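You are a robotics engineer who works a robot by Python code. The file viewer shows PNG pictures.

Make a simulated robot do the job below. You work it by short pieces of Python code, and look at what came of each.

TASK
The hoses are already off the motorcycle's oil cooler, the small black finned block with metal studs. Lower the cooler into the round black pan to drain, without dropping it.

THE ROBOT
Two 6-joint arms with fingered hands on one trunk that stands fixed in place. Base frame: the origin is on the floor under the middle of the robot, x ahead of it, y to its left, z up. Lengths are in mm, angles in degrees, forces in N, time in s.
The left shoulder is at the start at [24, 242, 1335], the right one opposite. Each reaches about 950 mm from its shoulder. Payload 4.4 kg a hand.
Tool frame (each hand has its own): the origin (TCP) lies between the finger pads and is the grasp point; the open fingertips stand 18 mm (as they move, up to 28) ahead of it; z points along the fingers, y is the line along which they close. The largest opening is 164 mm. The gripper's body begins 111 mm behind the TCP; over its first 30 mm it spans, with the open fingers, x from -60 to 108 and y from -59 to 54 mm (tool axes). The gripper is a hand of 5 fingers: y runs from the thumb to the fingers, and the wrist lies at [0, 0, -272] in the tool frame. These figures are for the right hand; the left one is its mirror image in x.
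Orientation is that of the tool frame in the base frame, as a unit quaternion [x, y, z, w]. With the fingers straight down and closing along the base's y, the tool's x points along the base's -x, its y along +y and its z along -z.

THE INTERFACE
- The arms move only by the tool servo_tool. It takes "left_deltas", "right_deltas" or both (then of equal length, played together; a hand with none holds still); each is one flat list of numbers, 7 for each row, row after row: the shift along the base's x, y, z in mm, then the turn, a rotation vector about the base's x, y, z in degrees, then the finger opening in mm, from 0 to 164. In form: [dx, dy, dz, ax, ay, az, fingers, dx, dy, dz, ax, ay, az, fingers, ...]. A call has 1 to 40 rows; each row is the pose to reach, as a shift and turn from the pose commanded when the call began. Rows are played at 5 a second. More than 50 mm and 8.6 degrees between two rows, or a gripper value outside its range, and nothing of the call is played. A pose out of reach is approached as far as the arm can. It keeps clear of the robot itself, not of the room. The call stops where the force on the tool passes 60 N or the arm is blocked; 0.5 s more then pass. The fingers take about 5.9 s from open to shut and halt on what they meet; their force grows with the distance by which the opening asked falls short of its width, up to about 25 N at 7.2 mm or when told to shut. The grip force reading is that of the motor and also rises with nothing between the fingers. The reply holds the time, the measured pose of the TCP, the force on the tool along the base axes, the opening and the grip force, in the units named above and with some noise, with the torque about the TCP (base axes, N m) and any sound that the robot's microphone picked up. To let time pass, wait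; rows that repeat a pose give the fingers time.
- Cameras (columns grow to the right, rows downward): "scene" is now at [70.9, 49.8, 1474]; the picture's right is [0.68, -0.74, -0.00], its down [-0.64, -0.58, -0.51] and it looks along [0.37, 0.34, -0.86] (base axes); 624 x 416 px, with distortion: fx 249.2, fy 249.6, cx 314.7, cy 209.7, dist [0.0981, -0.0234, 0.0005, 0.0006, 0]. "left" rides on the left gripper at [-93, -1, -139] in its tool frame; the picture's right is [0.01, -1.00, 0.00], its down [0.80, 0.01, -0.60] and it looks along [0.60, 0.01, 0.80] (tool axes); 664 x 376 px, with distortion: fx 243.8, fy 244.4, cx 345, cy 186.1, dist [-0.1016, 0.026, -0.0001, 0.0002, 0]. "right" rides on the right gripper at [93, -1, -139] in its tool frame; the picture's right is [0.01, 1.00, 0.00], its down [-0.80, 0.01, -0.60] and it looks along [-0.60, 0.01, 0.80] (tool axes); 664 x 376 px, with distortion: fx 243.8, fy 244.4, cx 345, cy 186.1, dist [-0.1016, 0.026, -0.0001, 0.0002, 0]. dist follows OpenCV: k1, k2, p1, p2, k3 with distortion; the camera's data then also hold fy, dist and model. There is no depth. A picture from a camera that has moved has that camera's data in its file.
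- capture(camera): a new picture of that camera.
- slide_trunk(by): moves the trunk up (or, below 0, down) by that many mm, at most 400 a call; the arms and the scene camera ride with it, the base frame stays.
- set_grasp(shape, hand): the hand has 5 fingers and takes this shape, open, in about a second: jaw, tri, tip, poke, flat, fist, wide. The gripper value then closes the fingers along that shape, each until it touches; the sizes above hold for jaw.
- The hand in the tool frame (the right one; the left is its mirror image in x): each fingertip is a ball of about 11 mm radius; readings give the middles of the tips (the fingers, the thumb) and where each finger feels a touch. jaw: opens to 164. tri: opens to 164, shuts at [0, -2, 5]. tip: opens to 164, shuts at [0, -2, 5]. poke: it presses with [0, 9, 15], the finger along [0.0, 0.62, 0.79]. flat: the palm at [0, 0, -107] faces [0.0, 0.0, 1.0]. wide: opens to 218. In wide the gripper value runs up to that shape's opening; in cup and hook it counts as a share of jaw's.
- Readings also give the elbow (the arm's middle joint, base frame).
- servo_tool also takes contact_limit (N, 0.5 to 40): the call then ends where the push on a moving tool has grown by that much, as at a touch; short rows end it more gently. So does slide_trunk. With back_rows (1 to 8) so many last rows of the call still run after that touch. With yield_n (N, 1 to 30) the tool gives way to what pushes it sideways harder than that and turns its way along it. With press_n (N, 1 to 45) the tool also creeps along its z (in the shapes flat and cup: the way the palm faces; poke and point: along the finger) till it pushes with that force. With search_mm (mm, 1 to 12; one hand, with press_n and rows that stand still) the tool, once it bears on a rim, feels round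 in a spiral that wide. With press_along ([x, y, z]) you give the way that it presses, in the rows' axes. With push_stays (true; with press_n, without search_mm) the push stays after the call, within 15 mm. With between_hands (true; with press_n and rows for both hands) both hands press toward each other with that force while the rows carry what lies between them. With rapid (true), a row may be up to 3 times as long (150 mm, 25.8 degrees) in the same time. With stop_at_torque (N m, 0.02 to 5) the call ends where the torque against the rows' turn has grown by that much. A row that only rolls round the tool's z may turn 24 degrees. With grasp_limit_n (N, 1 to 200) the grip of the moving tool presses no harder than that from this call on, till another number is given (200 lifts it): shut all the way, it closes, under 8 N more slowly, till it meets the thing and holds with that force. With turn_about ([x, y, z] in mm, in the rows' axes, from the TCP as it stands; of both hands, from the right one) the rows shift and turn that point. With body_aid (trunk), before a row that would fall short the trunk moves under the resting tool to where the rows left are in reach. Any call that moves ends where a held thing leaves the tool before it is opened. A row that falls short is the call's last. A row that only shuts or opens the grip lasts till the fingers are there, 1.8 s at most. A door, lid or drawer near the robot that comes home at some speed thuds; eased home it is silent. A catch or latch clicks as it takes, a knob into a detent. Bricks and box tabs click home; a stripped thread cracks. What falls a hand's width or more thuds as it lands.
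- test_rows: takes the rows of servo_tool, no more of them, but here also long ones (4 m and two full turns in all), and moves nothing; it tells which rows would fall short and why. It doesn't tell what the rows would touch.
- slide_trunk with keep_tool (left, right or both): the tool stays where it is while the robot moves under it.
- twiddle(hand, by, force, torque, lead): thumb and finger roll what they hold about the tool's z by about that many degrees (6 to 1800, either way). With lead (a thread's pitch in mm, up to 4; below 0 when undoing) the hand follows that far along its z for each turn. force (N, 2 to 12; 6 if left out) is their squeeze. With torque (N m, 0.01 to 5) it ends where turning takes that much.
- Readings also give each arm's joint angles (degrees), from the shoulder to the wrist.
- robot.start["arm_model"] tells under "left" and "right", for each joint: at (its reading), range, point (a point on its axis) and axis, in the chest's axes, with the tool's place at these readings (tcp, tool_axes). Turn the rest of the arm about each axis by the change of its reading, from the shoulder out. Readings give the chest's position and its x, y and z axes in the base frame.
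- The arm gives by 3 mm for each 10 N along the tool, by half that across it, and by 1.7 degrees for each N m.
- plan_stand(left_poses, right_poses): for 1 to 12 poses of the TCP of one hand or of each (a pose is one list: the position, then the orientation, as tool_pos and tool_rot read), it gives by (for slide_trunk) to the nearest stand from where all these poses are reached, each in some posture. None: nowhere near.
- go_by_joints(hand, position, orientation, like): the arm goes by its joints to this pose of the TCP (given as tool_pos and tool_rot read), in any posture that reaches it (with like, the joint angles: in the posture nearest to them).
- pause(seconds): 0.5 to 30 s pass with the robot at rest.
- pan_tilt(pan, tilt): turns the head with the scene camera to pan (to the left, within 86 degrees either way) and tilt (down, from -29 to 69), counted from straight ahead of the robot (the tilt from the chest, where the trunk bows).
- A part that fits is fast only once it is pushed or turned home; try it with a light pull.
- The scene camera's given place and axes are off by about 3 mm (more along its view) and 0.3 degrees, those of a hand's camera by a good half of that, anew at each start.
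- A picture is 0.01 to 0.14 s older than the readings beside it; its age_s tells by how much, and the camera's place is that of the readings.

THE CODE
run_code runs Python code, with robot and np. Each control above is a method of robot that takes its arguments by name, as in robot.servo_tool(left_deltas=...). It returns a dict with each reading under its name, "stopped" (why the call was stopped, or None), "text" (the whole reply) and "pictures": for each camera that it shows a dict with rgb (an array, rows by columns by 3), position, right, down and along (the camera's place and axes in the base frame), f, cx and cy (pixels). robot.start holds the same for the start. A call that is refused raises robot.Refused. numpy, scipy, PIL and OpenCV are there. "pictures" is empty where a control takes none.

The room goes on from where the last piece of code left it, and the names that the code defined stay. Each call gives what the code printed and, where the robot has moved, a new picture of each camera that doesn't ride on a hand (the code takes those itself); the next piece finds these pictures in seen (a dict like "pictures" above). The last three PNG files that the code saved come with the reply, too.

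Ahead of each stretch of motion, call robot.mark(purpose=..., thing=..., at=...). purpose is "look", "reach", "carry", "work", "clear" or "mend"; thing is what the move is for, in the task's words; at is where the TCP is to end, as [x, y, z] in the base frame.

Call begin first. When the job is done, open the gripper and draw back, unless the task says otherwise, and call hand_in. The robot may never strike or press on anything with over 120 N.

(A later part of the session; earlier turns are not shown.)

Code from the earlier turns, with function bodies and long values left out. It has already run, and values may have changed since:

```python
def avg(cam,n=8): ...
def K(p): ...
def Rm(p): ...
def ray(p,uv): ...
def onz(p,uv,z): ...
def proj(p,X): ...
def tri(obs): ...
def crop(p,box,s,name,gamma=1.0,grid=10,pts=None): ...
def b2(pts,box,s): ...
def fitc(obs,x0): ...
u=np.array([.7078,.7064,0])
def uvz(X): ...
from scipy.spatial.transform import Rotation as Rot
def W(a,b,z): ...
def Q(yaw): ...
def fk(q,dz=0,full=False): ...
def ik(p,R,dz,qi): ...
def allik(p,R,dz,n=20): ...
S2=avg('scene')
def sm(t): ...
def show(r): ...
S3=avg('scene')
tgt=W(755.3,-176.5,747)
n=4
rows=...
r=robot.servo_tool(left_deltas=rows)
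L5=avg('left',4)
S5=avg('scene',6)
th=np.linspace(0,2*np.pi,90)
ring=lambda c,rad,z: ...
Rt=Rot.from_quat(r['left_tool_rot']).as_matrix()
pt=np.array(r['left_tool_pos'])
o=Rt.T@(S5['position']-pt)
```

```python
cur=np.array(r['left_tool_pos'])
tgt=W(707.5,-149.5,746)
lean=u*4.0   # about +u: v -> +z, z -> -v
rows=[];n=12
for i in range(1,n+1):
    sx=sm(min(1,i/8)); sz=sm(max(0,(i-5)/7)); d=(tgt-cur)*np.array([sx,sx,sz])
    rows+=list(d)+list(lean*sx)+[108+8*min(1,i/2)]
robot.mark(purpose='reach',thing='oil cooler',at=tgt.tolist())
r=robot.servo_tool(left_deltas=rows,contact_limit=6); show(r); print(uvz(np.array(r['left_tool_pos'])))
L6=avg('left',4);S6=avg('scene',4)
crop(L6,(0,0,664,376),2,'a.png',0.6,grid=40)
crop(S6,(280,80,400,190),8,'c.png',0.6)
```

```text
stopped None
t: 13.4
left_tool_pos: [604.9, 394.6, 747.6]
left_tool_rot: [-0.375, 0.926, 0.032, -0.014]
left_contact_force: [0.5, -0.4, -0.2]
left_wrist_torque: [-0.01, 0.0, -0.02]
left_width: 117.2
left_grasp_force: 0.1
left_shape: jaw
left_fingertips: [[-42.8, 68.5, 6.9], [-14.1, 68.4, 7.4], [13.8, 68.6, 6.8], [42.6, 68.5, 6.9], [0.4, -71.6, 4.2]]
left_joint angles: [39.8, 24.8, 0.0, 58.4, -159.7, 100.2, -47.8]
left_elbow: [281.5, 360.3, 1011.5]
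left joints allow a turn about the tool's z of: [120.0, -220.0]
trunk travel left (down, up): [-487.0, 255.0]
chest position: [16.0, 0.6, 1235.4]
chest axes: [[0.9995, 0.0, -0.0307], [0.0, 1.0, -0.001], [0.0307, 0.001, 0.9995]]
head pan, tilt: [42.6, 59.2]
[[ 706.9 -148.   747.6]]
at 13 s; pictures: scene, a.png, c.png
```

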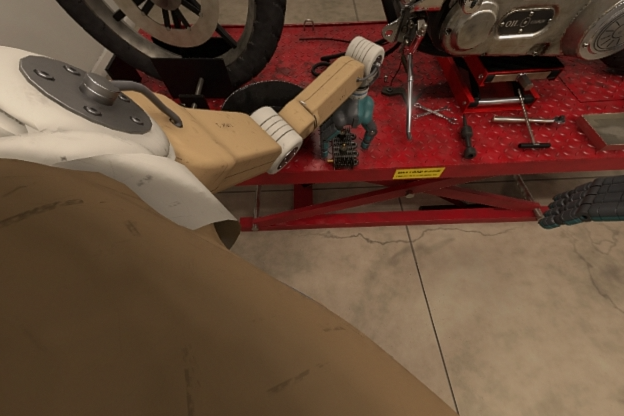

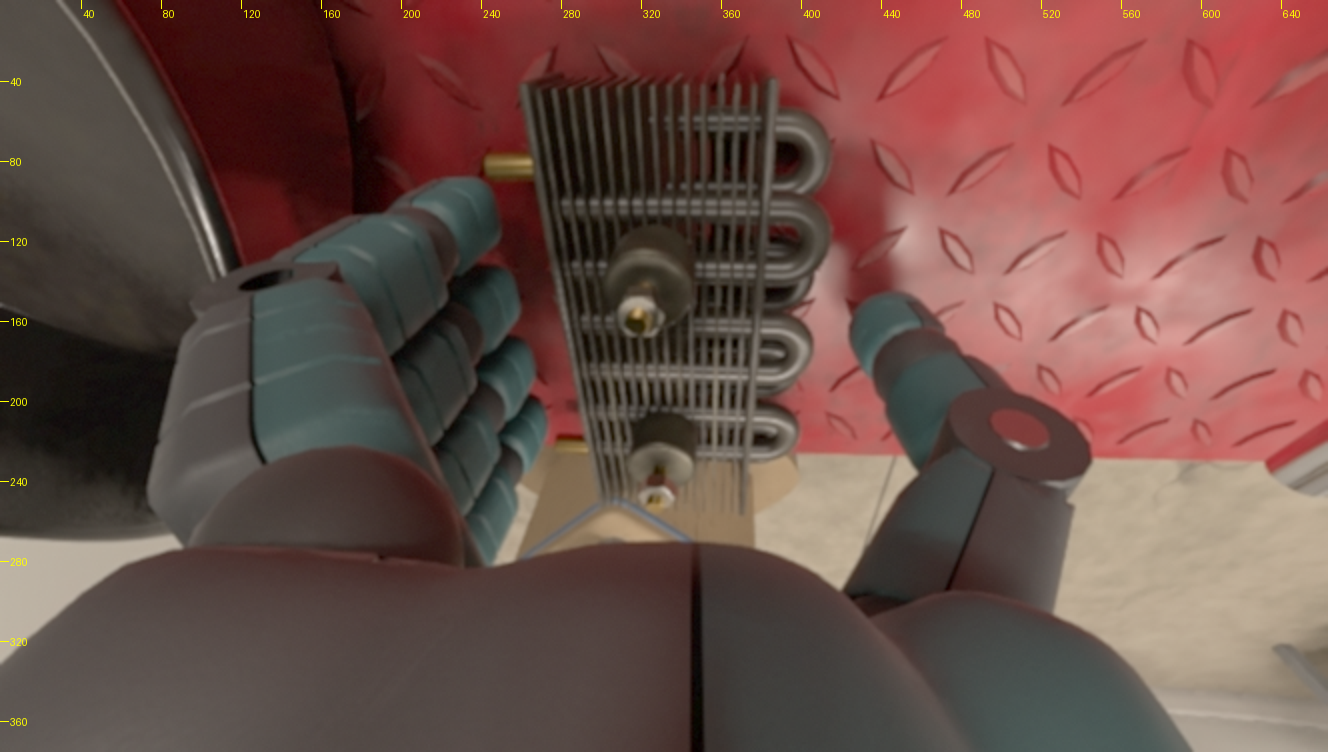

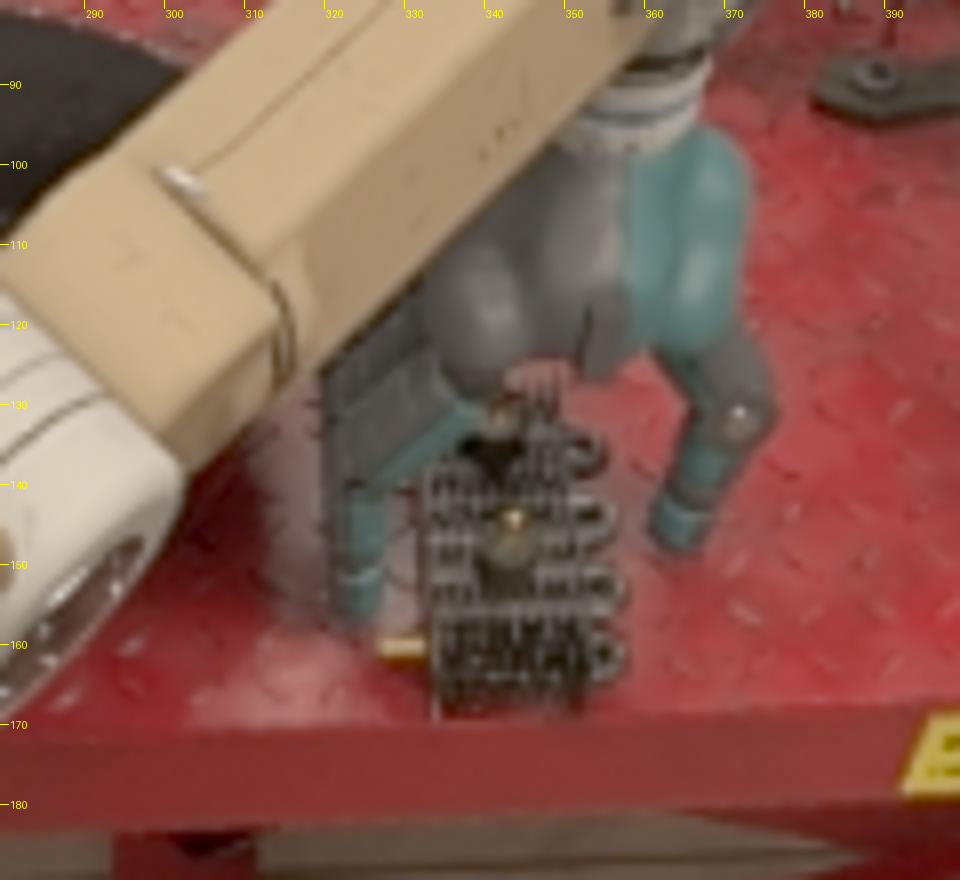

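```python
robot.mark(purpose='reach',thing='oil cooler',at=(np.array(r['left_tool_pos'])+[0,0,-2]).tolist())
rows=[]
for s,w in [(0.4,110),(0.8,104),(1,98),(1,0)]:
    rows+=[0,0,-2*s]+list(-2*u*s)+[w]
r=robot.servo_tool(left_deltas=rows); show(r); print(uvz(np.array(r['left_tool_pos'])))
L7=avg('left',4);S7=avg('scene',4)
crop(L7,(0,0,664,376),2,'a.png',0.6,grid=40)
crop(S7,(280,80,400,190),8,'c.png',0.6)
```

```text
stopped None
t: 17.2
left_tool_pos: [604.5, 394.5, 748.3]
left_tool_rot: [-0.38, 0.925, 0.016, -0.01]
left_contact_force: [-0.1, 1.0, 0.6]
left_wrist_torque: [0.1, 0.0, 0.08]
left_width: 79.6
left_grasp_force: 25.1
left_shape: jaw
left_fingertips: [[-43.3, 49.3, 7.7], [-14.0, 48.6, 7.2], [13.6, 49.2, 6.8], [43.2, 49.0, 7.8], [-0.5, -57.1, 3.3]]
left_touch: [[-46.6, 42.4, 6.4], [-11.0, 38.4, 5.2], [13.9, 41.0, 4.4], [41.4, 39.1, 6.3], [4.6, -47.1, 0.0]]
left_joint angles: [39.0, 25.6, 0.0, 59.2, -157.4, 99.2, -47.3]
left_elbow: [276.0, 364.9, 1009.2]
left joints allow a turn about the tool's z of: [120.0, -220.0]
trunk travel left (down, up): [-487.0, 255.0]
chest position: [16.5, 0.9, 1235.3]
chest axes: [[0.9995, -0.0001, -0.0311], [0.0001, 1.0, -0.0012], [0.0311, 0.0012, 0.9995]]
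head pan, tilt: [42.6, 59.2]
[[ 706.5 -147.8  748.3]]
at 17 s; pictures: scene, a.png, c.png
```

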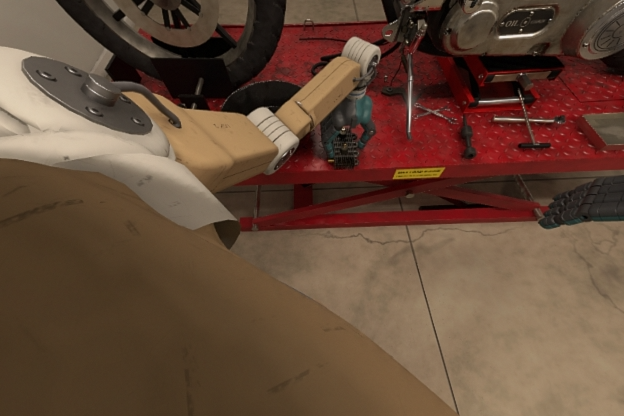

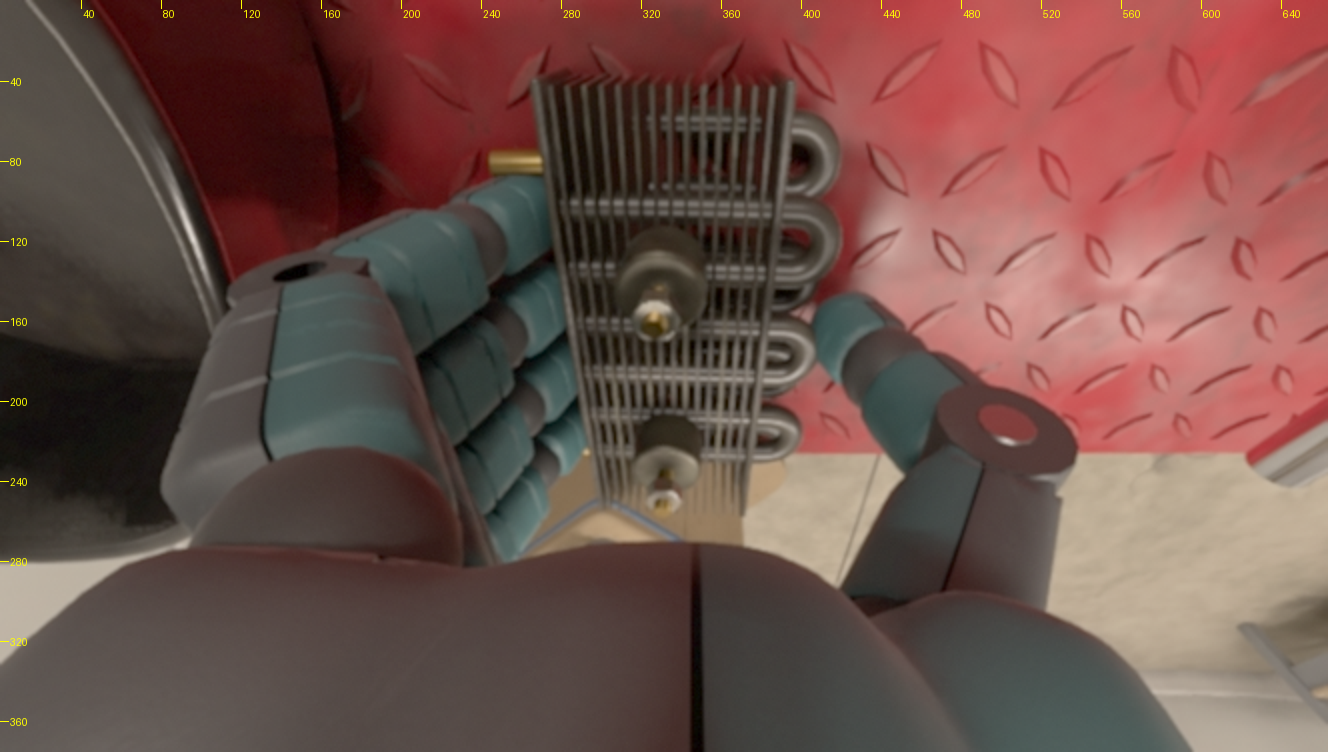

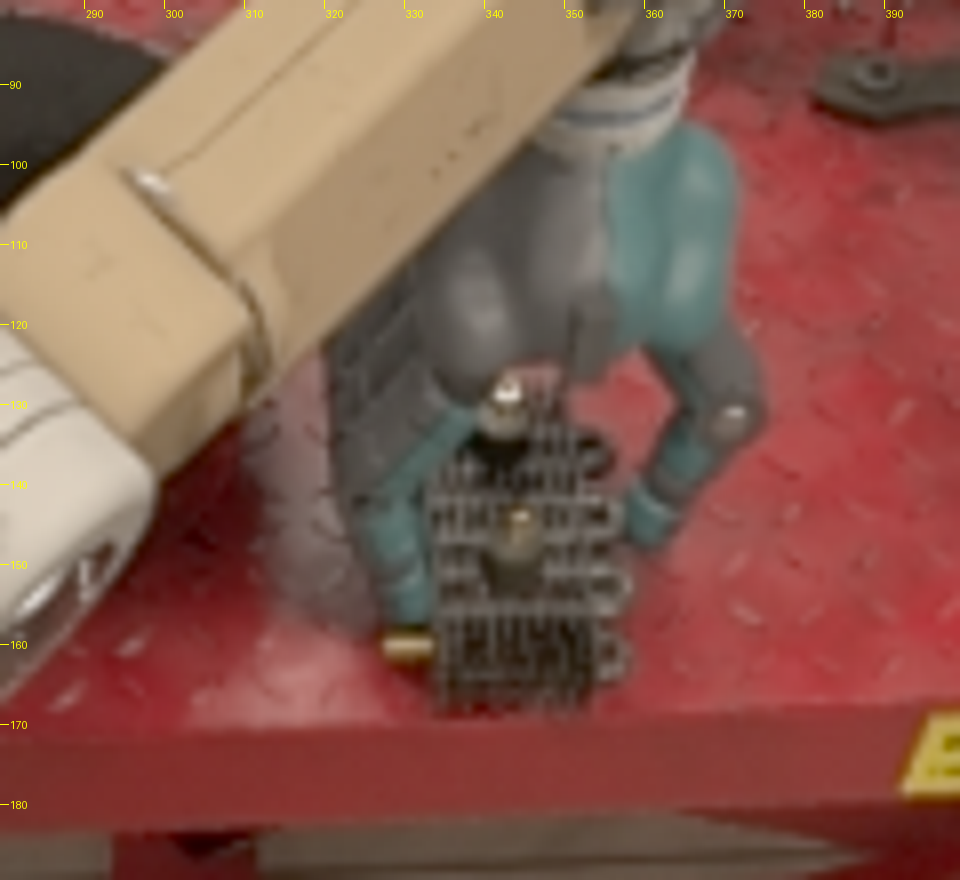

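```python
cur=np.array(r['left_tool_pos']); grasp=cur.copy()
up=W(722,-148,866)
over=np.array([503.,642,866]); down=np.array([503.,642,752])
rows=[]
for a in (up,over,down): rows+=list(a-cur)+[0,0,0,0]
print(robot.test_rows(left_deltas=rows)['text'])
Rg=Rot.from_quat(r['left_tool_rot']).as_matrix()
C0=np.array(r['chest position']);CA=np.array(r['chest axes'])
q=np.array(r['left_joint angles']); off=cur-fk(q)[0]; print(off)
for a,b in ((cur,up),(up,over),(over,down)):
    for t in (0.33,0.66,1):
        q,e=ik(a+(b-a)*t-off,Rg,0,q);print(q.round(),round(e,1))
```

```text
every row is in reach
left fingertips at the last pose, as now bent (base frame): [[500.0, 707.0, 746.0], [479.0, 686.0, 746.0], [459.0, 667.0, 746.0], [438.0, 647.0, 746.0], [543.0, 601.0, 747.0]]
[ 3.98277992  3.29779536 -5.91024492]
[  41.   28.    0.   62. -156.  104.  -46.] 0.0
[  43.   29.    0.   64. -154.  109.  -46.] 0.0
[  46.   31.    0.   65. -152.  113.  -45.] 0.0
[  40.   41.    0.   68. -144.  111.  -48.] 0.0
[  35.   50.    0.   67. -137.  108.  -54.] 0.0
[  31.   58.    0.   60. -131.  103.  -62.] 0.0
[  30.   55.    0.   57. -133.   99.  -63.] 0.0
[  30.   52.    0.   53. -135.   95.  -65.] 0.0
[  31.   49.    0.   48. -138.   90.  -67.] 0.0
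at 17 s; pictures: scene
```

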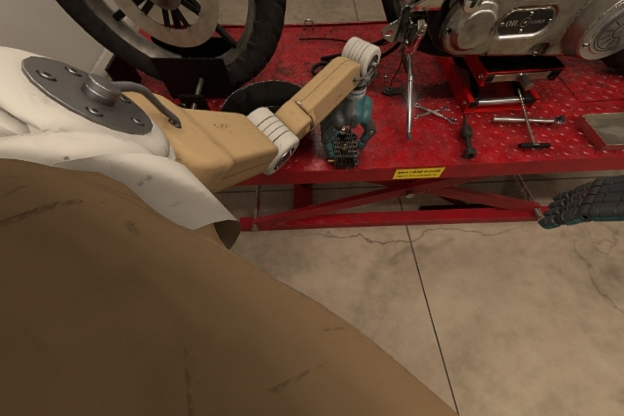

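```python
robot.mark(purpose='carry',thing='oil cooler',at=down.tolist())
rows=[];n=10
for i in range(1,n+1):
    s=sm(i/n); d=(up-cur)*np.array([s**3,s**3,s]); rows+=list(d)+[0,0,0,0]
r=robot.servo_tool(left_deltas=rows); show(r); print(uvz(np.array(r['left_tool_pos'])))
L8=avg('left',2);S8=avg('scene',2)
crop(L8,(0,0,664,376),2,'a.png',0.6,grid=40,pts=proj(L8,ring((502.5,644.3),160.3,808.6)))
crop(S8,(200,40,420,190),5,'c.png',0.6,pts=proj(S8,ring((502.5,644.3),160.3,808.6)))
```

```text
stopped None
t: 19.8
left_tool_pos: [614.6, 403.8, 864.6]
left_tool_rot: [-0.379, 0.925, 0.014, -0.01]
left_contact_force: [-0.3, 1.2, -6.3]
left_wrist_torque: [-0.01, -0.01, 0.04]
left_width: 79.5
left_grasp_force: 25.4
left_shape: jaw
left_fingertips: [[-43.3, 49.3, 7.7], [-14.0, 48.6, 7.2], [13.6, 49.2, 6.8], [43.2, 49.0, 7.8], [-0.5, -57.1, 3.3]]
left_touch: [[-47.5, 42.1, 6.5], [-10.6, 38.8, 4.9], [14.3, 41.1, 5.1], [41.9, 38.9, 5.9], [4.7, -47.3, 0.9]]
left_joint angles: [44.7, 31.3, 0.0, 66.9, -151.9, 112.8, -44.8]
left_elbow: [299.8, 387.9, 1048.4]
left joints allow a turn about the tool's z of: [120.0, -210.0]
trunk travel left (down, up): [-487.0, 255.0]
chest position: [16.0, 2.5, 1234.8]
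chest axes: [[0.9995, -0.0001, -0.0315], [0.0, 1.0, -0.0016], [0.0315, 0.0016, 0.9995]]
head pan, tilt: [42.6, 59.2]
[[ 720.3 -148.3  864.6]]
at 20 s; pictures: scene, a.png, c.png
```

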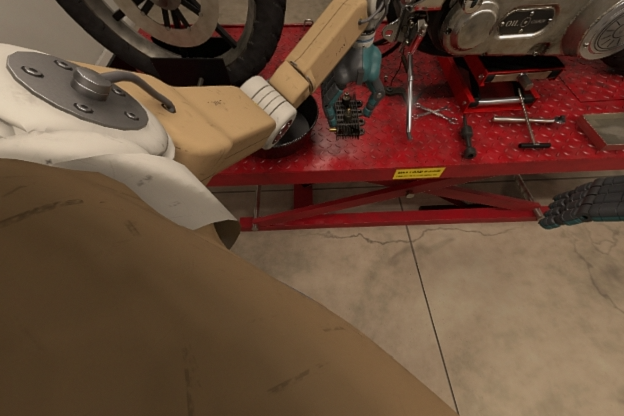

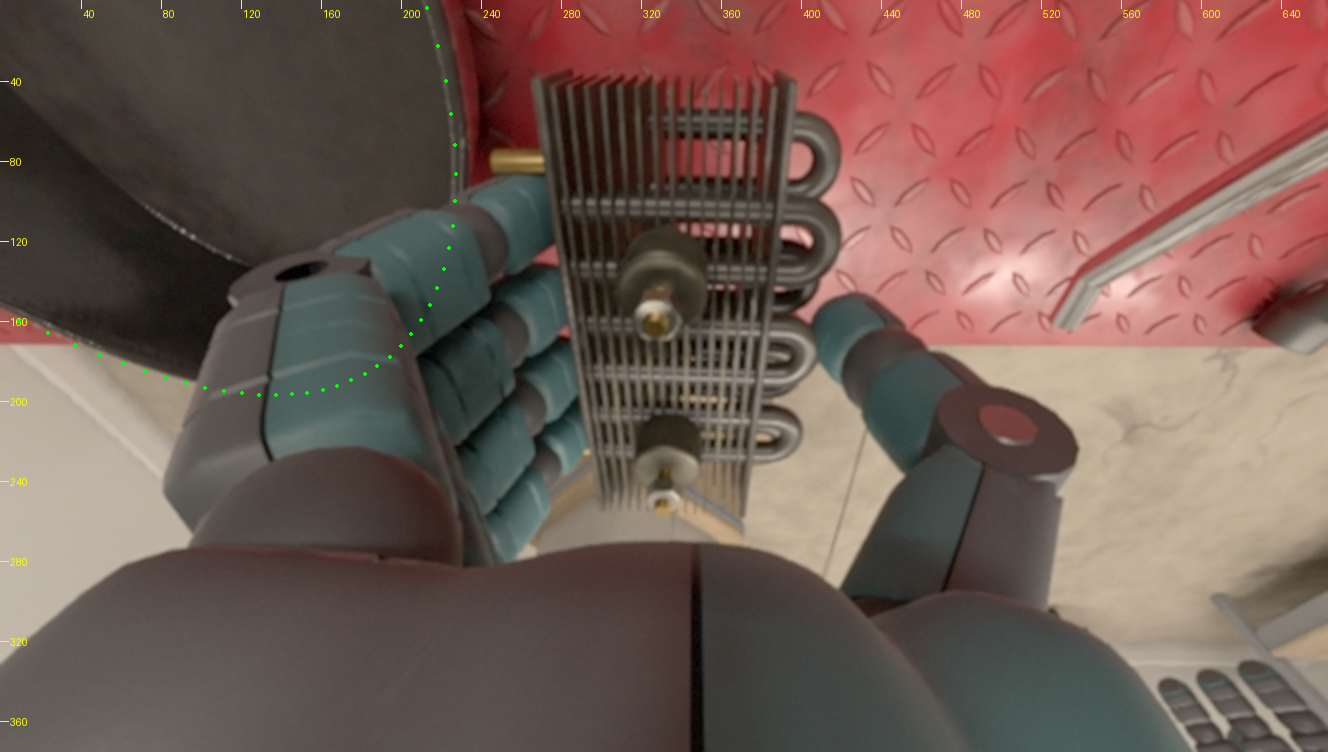

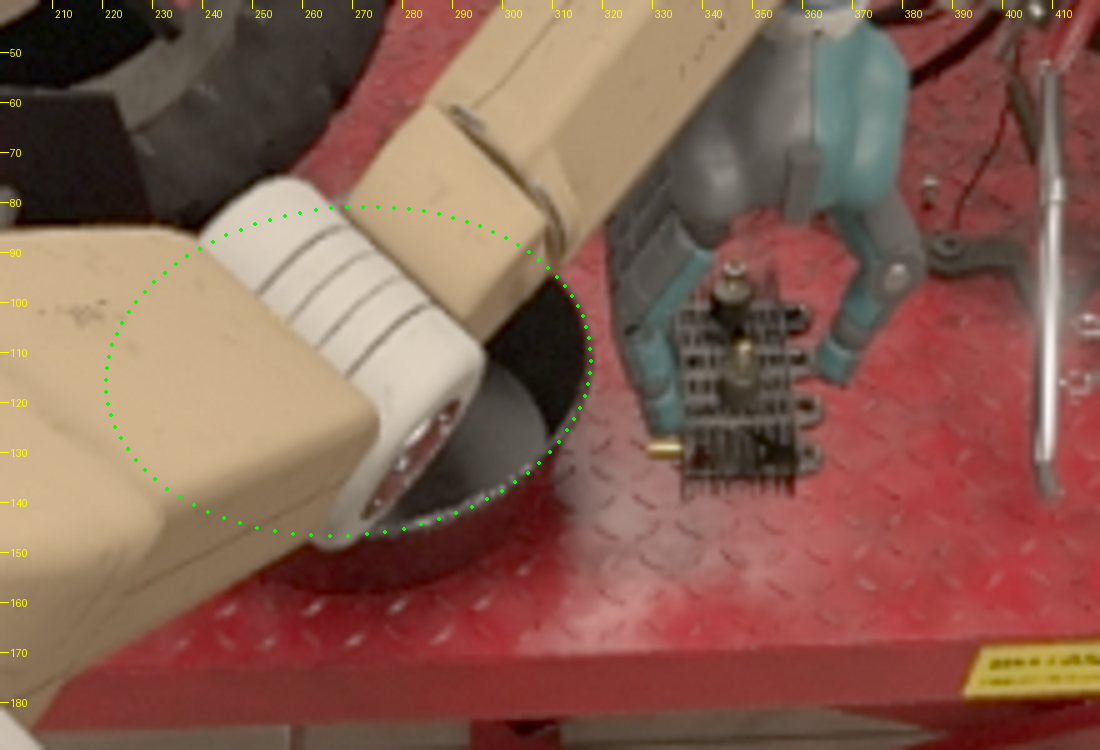

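```python
cur=np.array(r['left_tool_pos']); tgt=np.array([503.,642,782])
rows=[];n=20
for i in range(1,n+1):
    sx=sm(min(1,i/15)); sz=sm(max(0,(i-11)/9)); d=(tgt-cur)*np.array([sx,sx,sz]); rows+=list(d)+[0,0,0,0]
t=robot.test_rows(left_deltas=rows)['text']; print(t)
if t.startswith('every row'):
    robot.mark(purpose='carry',thing='oil cooler',at=down.tolist())
    r=robot.servo_tool(left_deltas=rows); show(r); print(uvz(np.array(r['left_tool_pos'])))
    L9=avg('left',2);S9=avg('scene',2)
    crop(L9,(0,0,664,376),2,'a.png',0.6,grid=40)
    crop(S9,(200,40,420,190),5,'c.png',0.6,pts=proj(S9,ring((502.5,644.3),160.3,808.6)))
```

```text
every row is in reach
left fingertips at the last pose, as now bent (base frame): [[501.0, 708.0, 778.0], [480.0, 688.0, 778.0], [460.0, 668.0, 778.0], [439.0, 648.0, 778.0], [544.0, 602.0, 778.0]]
stopped None
t: 24.2
left_tool_pos: [504.4, 641.8, 780.9]
left_tool_rot: [-0.378, 0.926, 0.015, -0.01]
left_contact_force: [0.1, -0.6, -6.9]
left_wrist_torque: [-0.01, -0.02, 0.02]
left_width: 79.1
left_grasp_force: 25.1
left_shape: jaw
left_fingertips: [[-43.3, 49.3, 7.7], [-14.0, 48.6, 7.2], [13.6, 49.2, 6.8], [43.2, 49.0, 7.8], [-0.5, -57.1, 3.3]]
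left_touch: [[-47.1, 42.0, 5.3], [-10.0, 39.0, 4.9], [13.5, 40.9, 5.6], [42.1, 39.2, 5.4], [4.0, -46.9, 1.3]]
left_joint angles: [29.7, 51.8, 0.0, 53.2, -135.4, 93.5, -65.3]
left_elbow: [204.9, 504.8, 1068.3]
left joints allow a turn about the tool's z of: [100.0, -230.0]
trunk travel left (down, up): [-487.0, 255.0]
chest position: [15.6, 5.0, 1234.4]
chest axes: [[0.9995, -0.0001, -0.0305], [0.0, 1.0, -0.0032], [0.0305, 0.0032, 0.9995]]
head pan, tilt: [42.6, 59.2]
[[810.4  98.  780.9]]
at 24 s; pictures: scene, a.png, c.png
```

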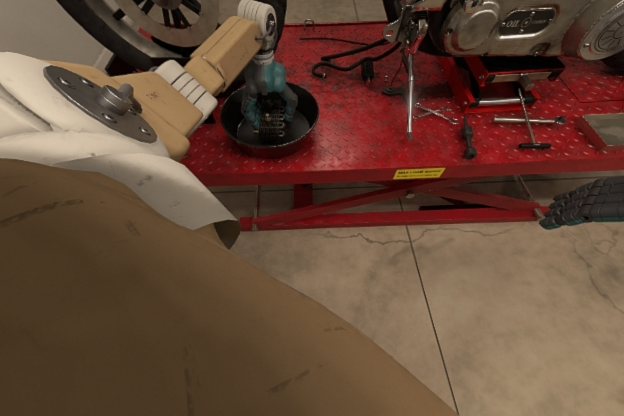

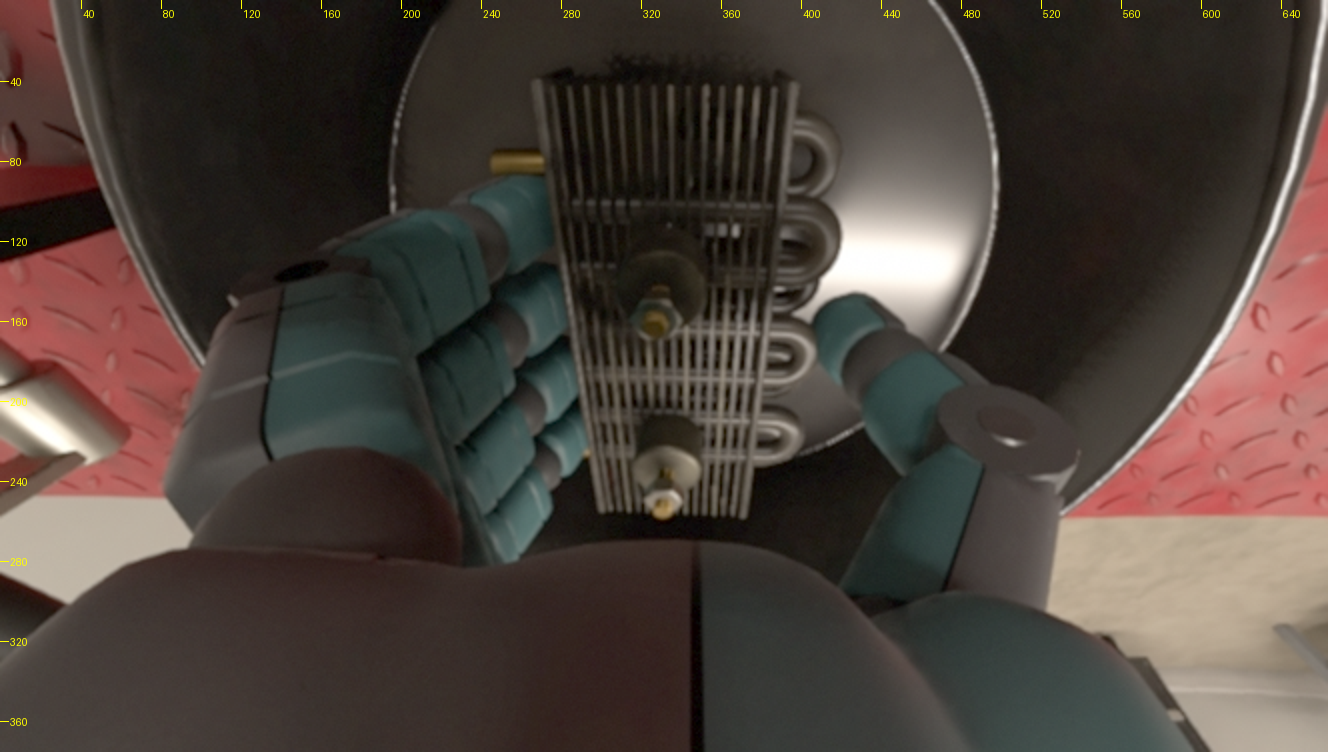

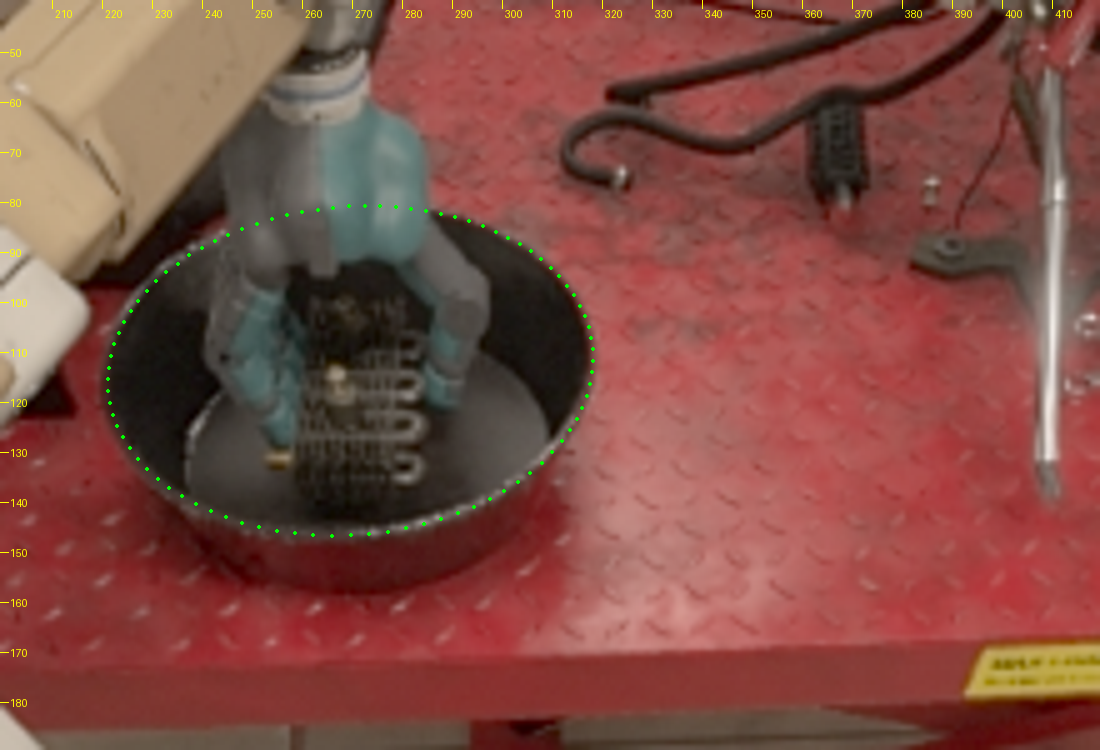

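```python
robot.mark(purpose='carry',thing='oil cooler',at=down.tolist())
rows=[]
for z in [4,8,12,15,18,20,22,24,26,28,30,32,34,36]: rows+=[0,0,-z,0,0,0,0]
r=robot.servo_tool(left_deltas=rows,contact_limit=6); show(r)
L10=avg('left',2);S10=avg('scene',2)
crop(L10,(0,0,664,376),2,'a.png',0.6,grid=40)
crop(S10,(200,40,420,190),5,'c.png',0.6,pts=proj(S10,ring((502.5,644.3),160.3,808.6)))
```

```text
stopped stopped in row 14 (left hand): the force on the tool changed by as much as was asked; the commanded pose now lies on the row's line, as far along as the tool got
t: 27.8
left_tool_pos: [503.5, 643.4, 749.6]
left_tool_rot: [-0.378, 0.926, 0.015, -0.01]
left_contact_force: [-0.2, -0.1, -2.0]
left_wrist_torque: [-0.02, -0.05, 0.0]
left_width: 79.2
left_grasp_force: 25.1
left_shape: jaw
left_fingertips: [[-43.3, 49.3, 7.7], [-14.0, 48.6, 7.2], [13.6, 49.2, 6.8], [43.2, 49.0, 7.8], [-0.5, -57.1, 3.3]]
left_touch: [[-48.6, 42.8, 6.9], [-10.9, 39.0, 4.9], [14.2, 41.0, 4.4], [42.1, 39.5, 5.8], [4.0, -46.7, 1.0]]
left_joint angles: [30.1, 49.5, 0.0, 48.6, -137.6, 89.6, -67.2]
left_elbow: [207.8, 494.7, 1057.8]
left joints allow a turn about the tool's z of: [100.0, -240.0]
trunk travel left (down, up): [-488.0, 254.0]
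chest position: [15.3, 4.6, 1234.4]
chest axes: [[0.9995, 0.0, -0.0303], [0.0, 1.0, -0.0029], [0.0303, 0.0029, 0.9995]]
head pan, tilt: [42.6, 59.2]
stopped in row 14 (left hand): the force on the tool changed by as much as was asked; the commanded pose now lies on the row's line, as far along as the tool got
at 28 s; pictures: scene, a.png, c.png
```

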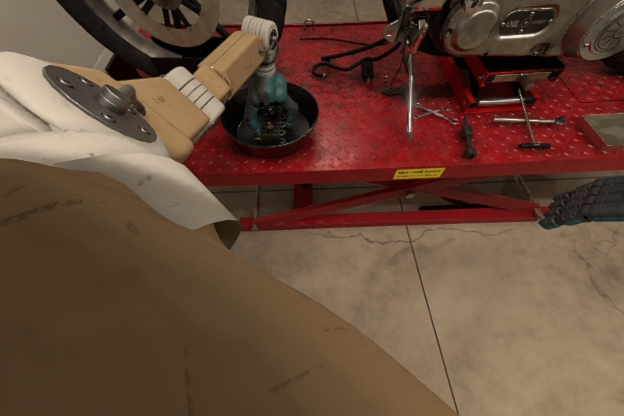

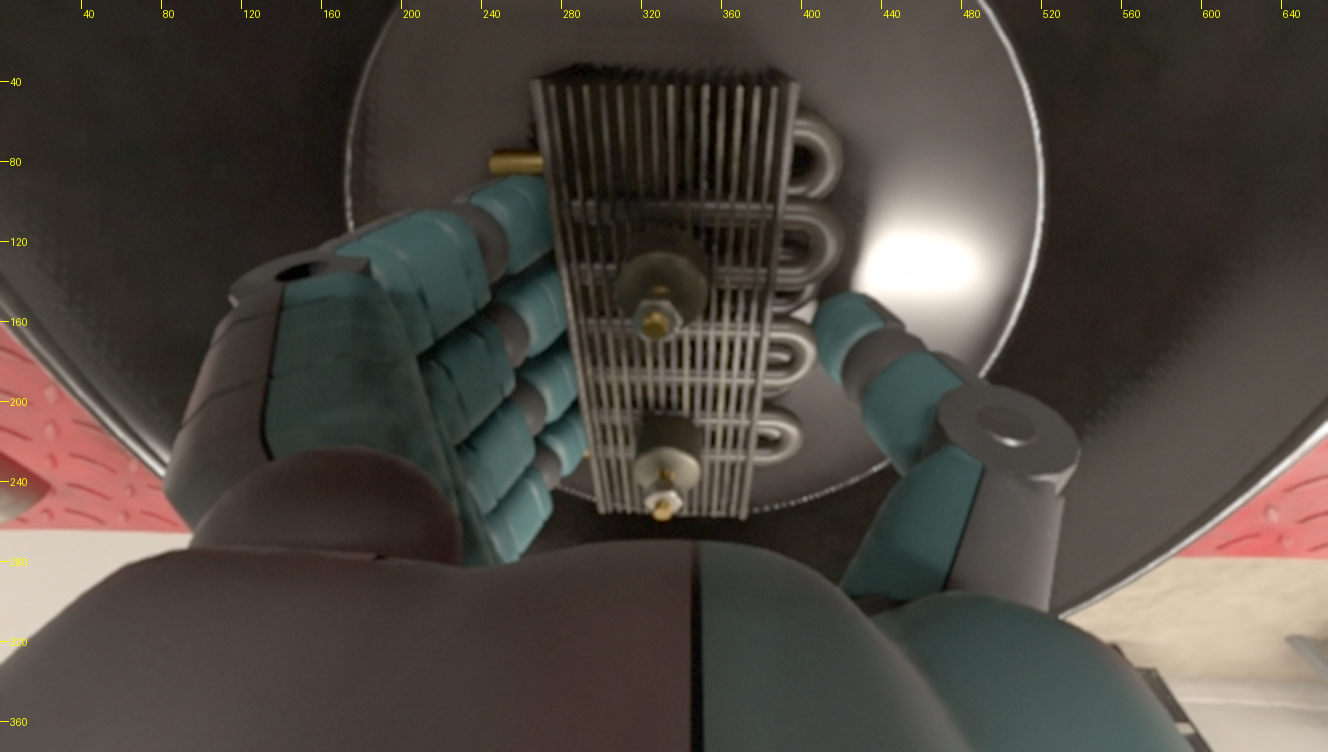

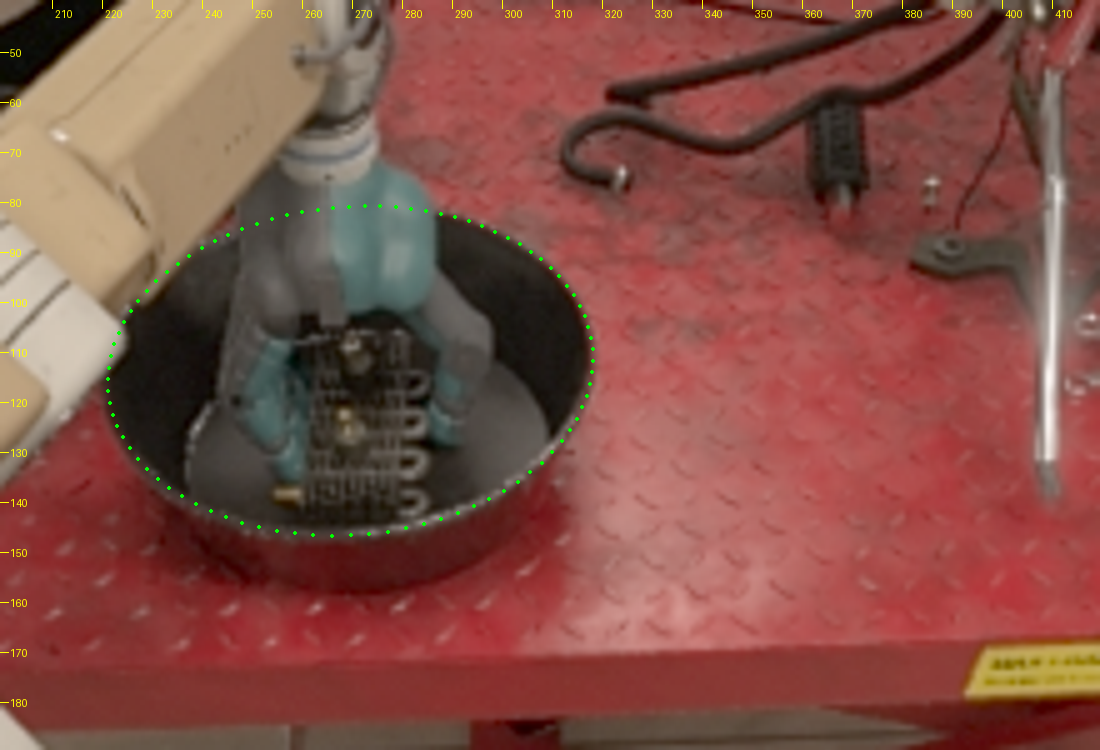

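```python
cur=np.array(r['left_tool_pos']); end=np.array([460.,600,935])
rows=[0,0,0,0,0,0,118]
n=12
for i in range(1,n+1):
    sz=sm(i/n); sx=sm(max(0,(i-6)/6)); d=(end-cur)*np.array([sx,sx,sz]); rows+=list(d)+[0,0,0,min(130,118+4*i)]
t=robot.test_rows(left_deltas=rows)['text']; print(t)
if t.startswith('every row'):
    robot.mark(purpose='clear',thing='oil cooler',at=end.tolist())
    r=robot.servo_tool(left_deltas=rows); show(r)
    L11=avg('left',2);S11=avg('scene',4)
    crop(L11,(0,0,664,376),2,'a.png',0.6,grid=40)
    crop(S11,(160,0,624,200),3,'b.png',0.6,grid=40,pts=proj(S11,ring((502.5,644.3),160.3,808.6)))
    crop(S2,(160,0,624,200),3,'c.png',0.6,grid=40)
```

```text
every row is in reach
left fingertips at the last pose, as now bent (base frame): [[457.0, 665.0, 931.0], [436.0, 644.0, 931.0], [416.0, 625.0, 931.0], [396.0, 605.0, 931.0], [500.0, 559.0, 932.0]]
stopped None
t: 31.9
left_tool_pos: [460.9, 600.5, 936.6]
left_tool_rot: [-0.378, 0.926, 0.017, -0.01]
left_contact_force: [-0.2, 0.9, 0.4]
left_wrist_torque: [-0.01, -0.01, -0.02]
left_width: 130.7
left_grasp_force: 0.0
left_shape: jaw
left_fingertips: [[-42.5, 76.3, 7.3], [-14.0, 76.8, 7.3], [13.6, 76.5, 6.7], [42.5, 76.4, 7.3], [0.3, -79.4, 4.5]]
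left_joint angles: [22.4, 67.8, 0.0, 82.6, -114.9, 108.6, -46.4]
left_elbow: [146.6, 561.6, 1127.1]
left joints allow a turn about the tool's z of: [120.0, -220.0]
trunk travel left (down, up): [-488.0, 254.0]
chest position: [14.2, 3.6, 1235.6]
chest axes: [[0.9996, -0.0001, -0.0296], [0.0, 1.0, -0.0027], [0.0296, 0.0027, 0.9996]]
head pan, tilt: [42.6, 59.2]
at 32 s; pictures: scene, a.png, b.png, c.png
```

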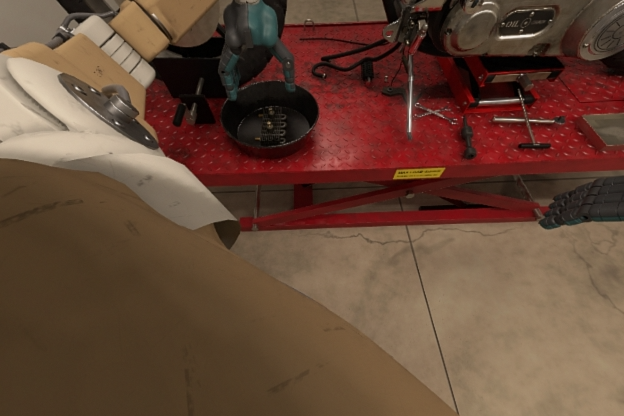

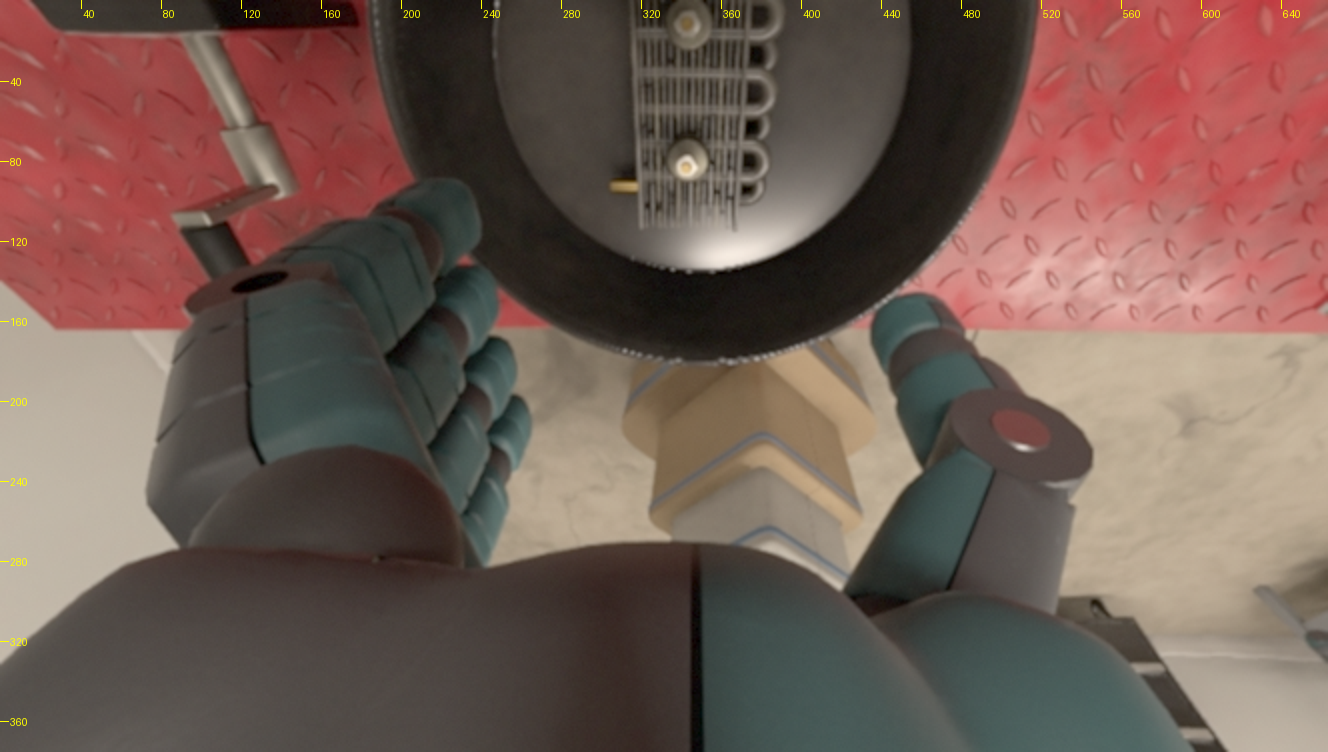

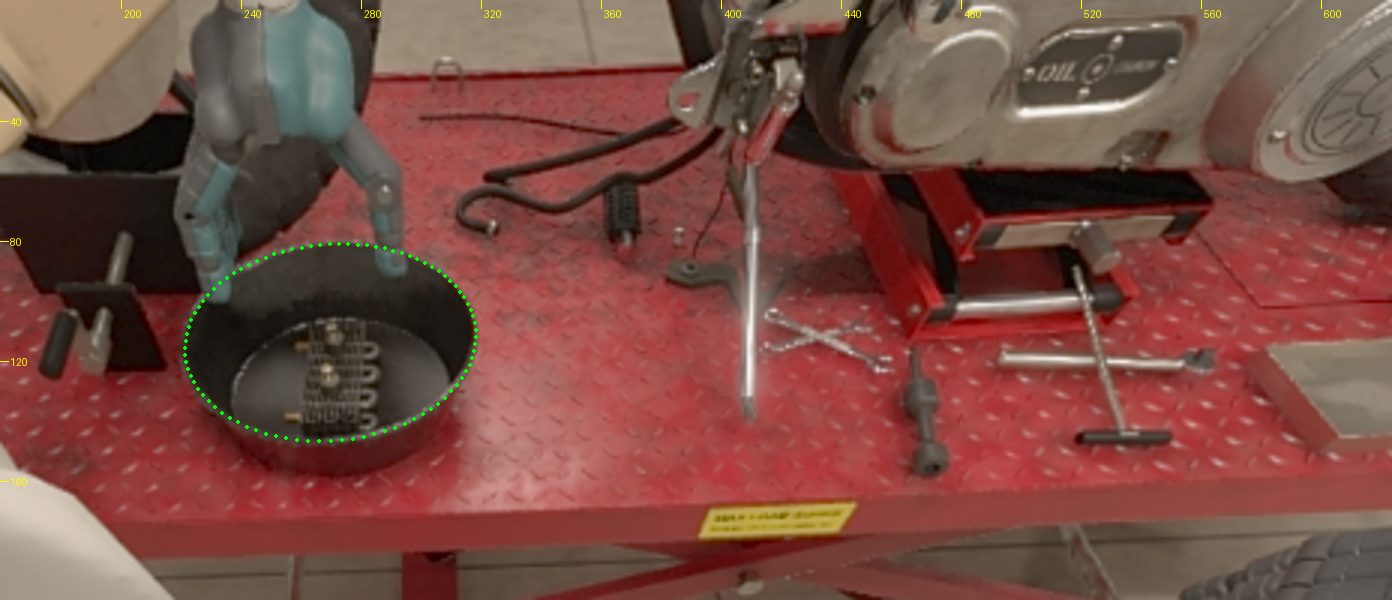

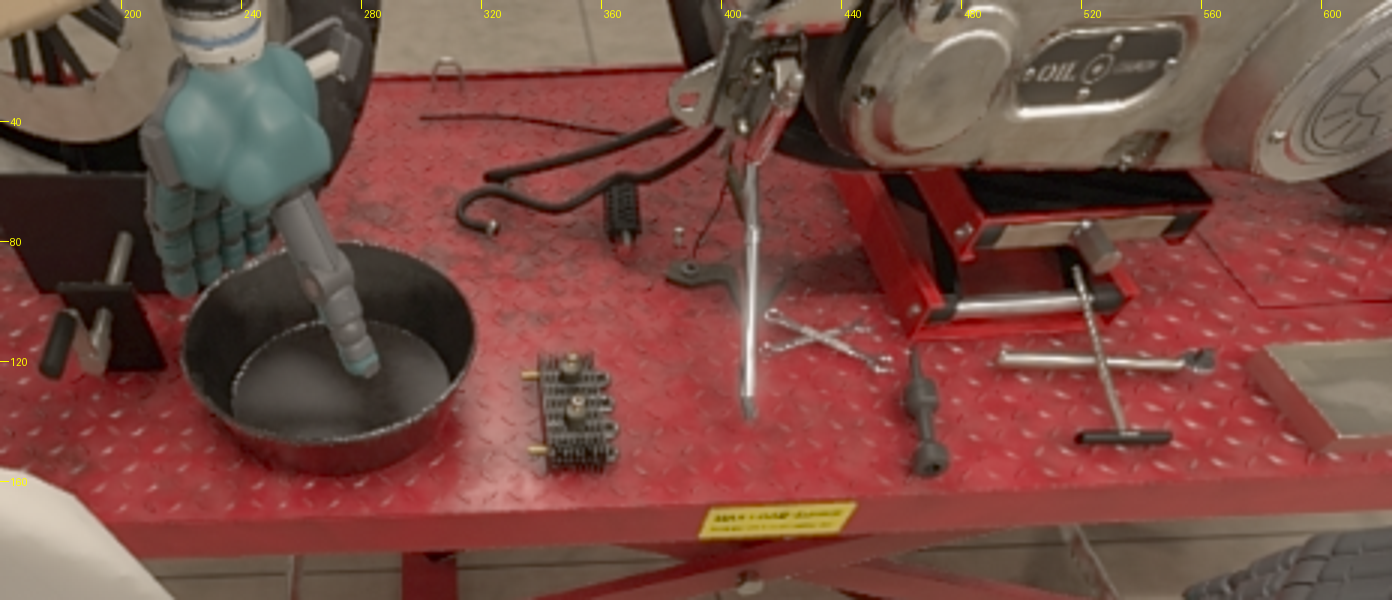

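Request:
hand_in()

```text
Handed in.
```

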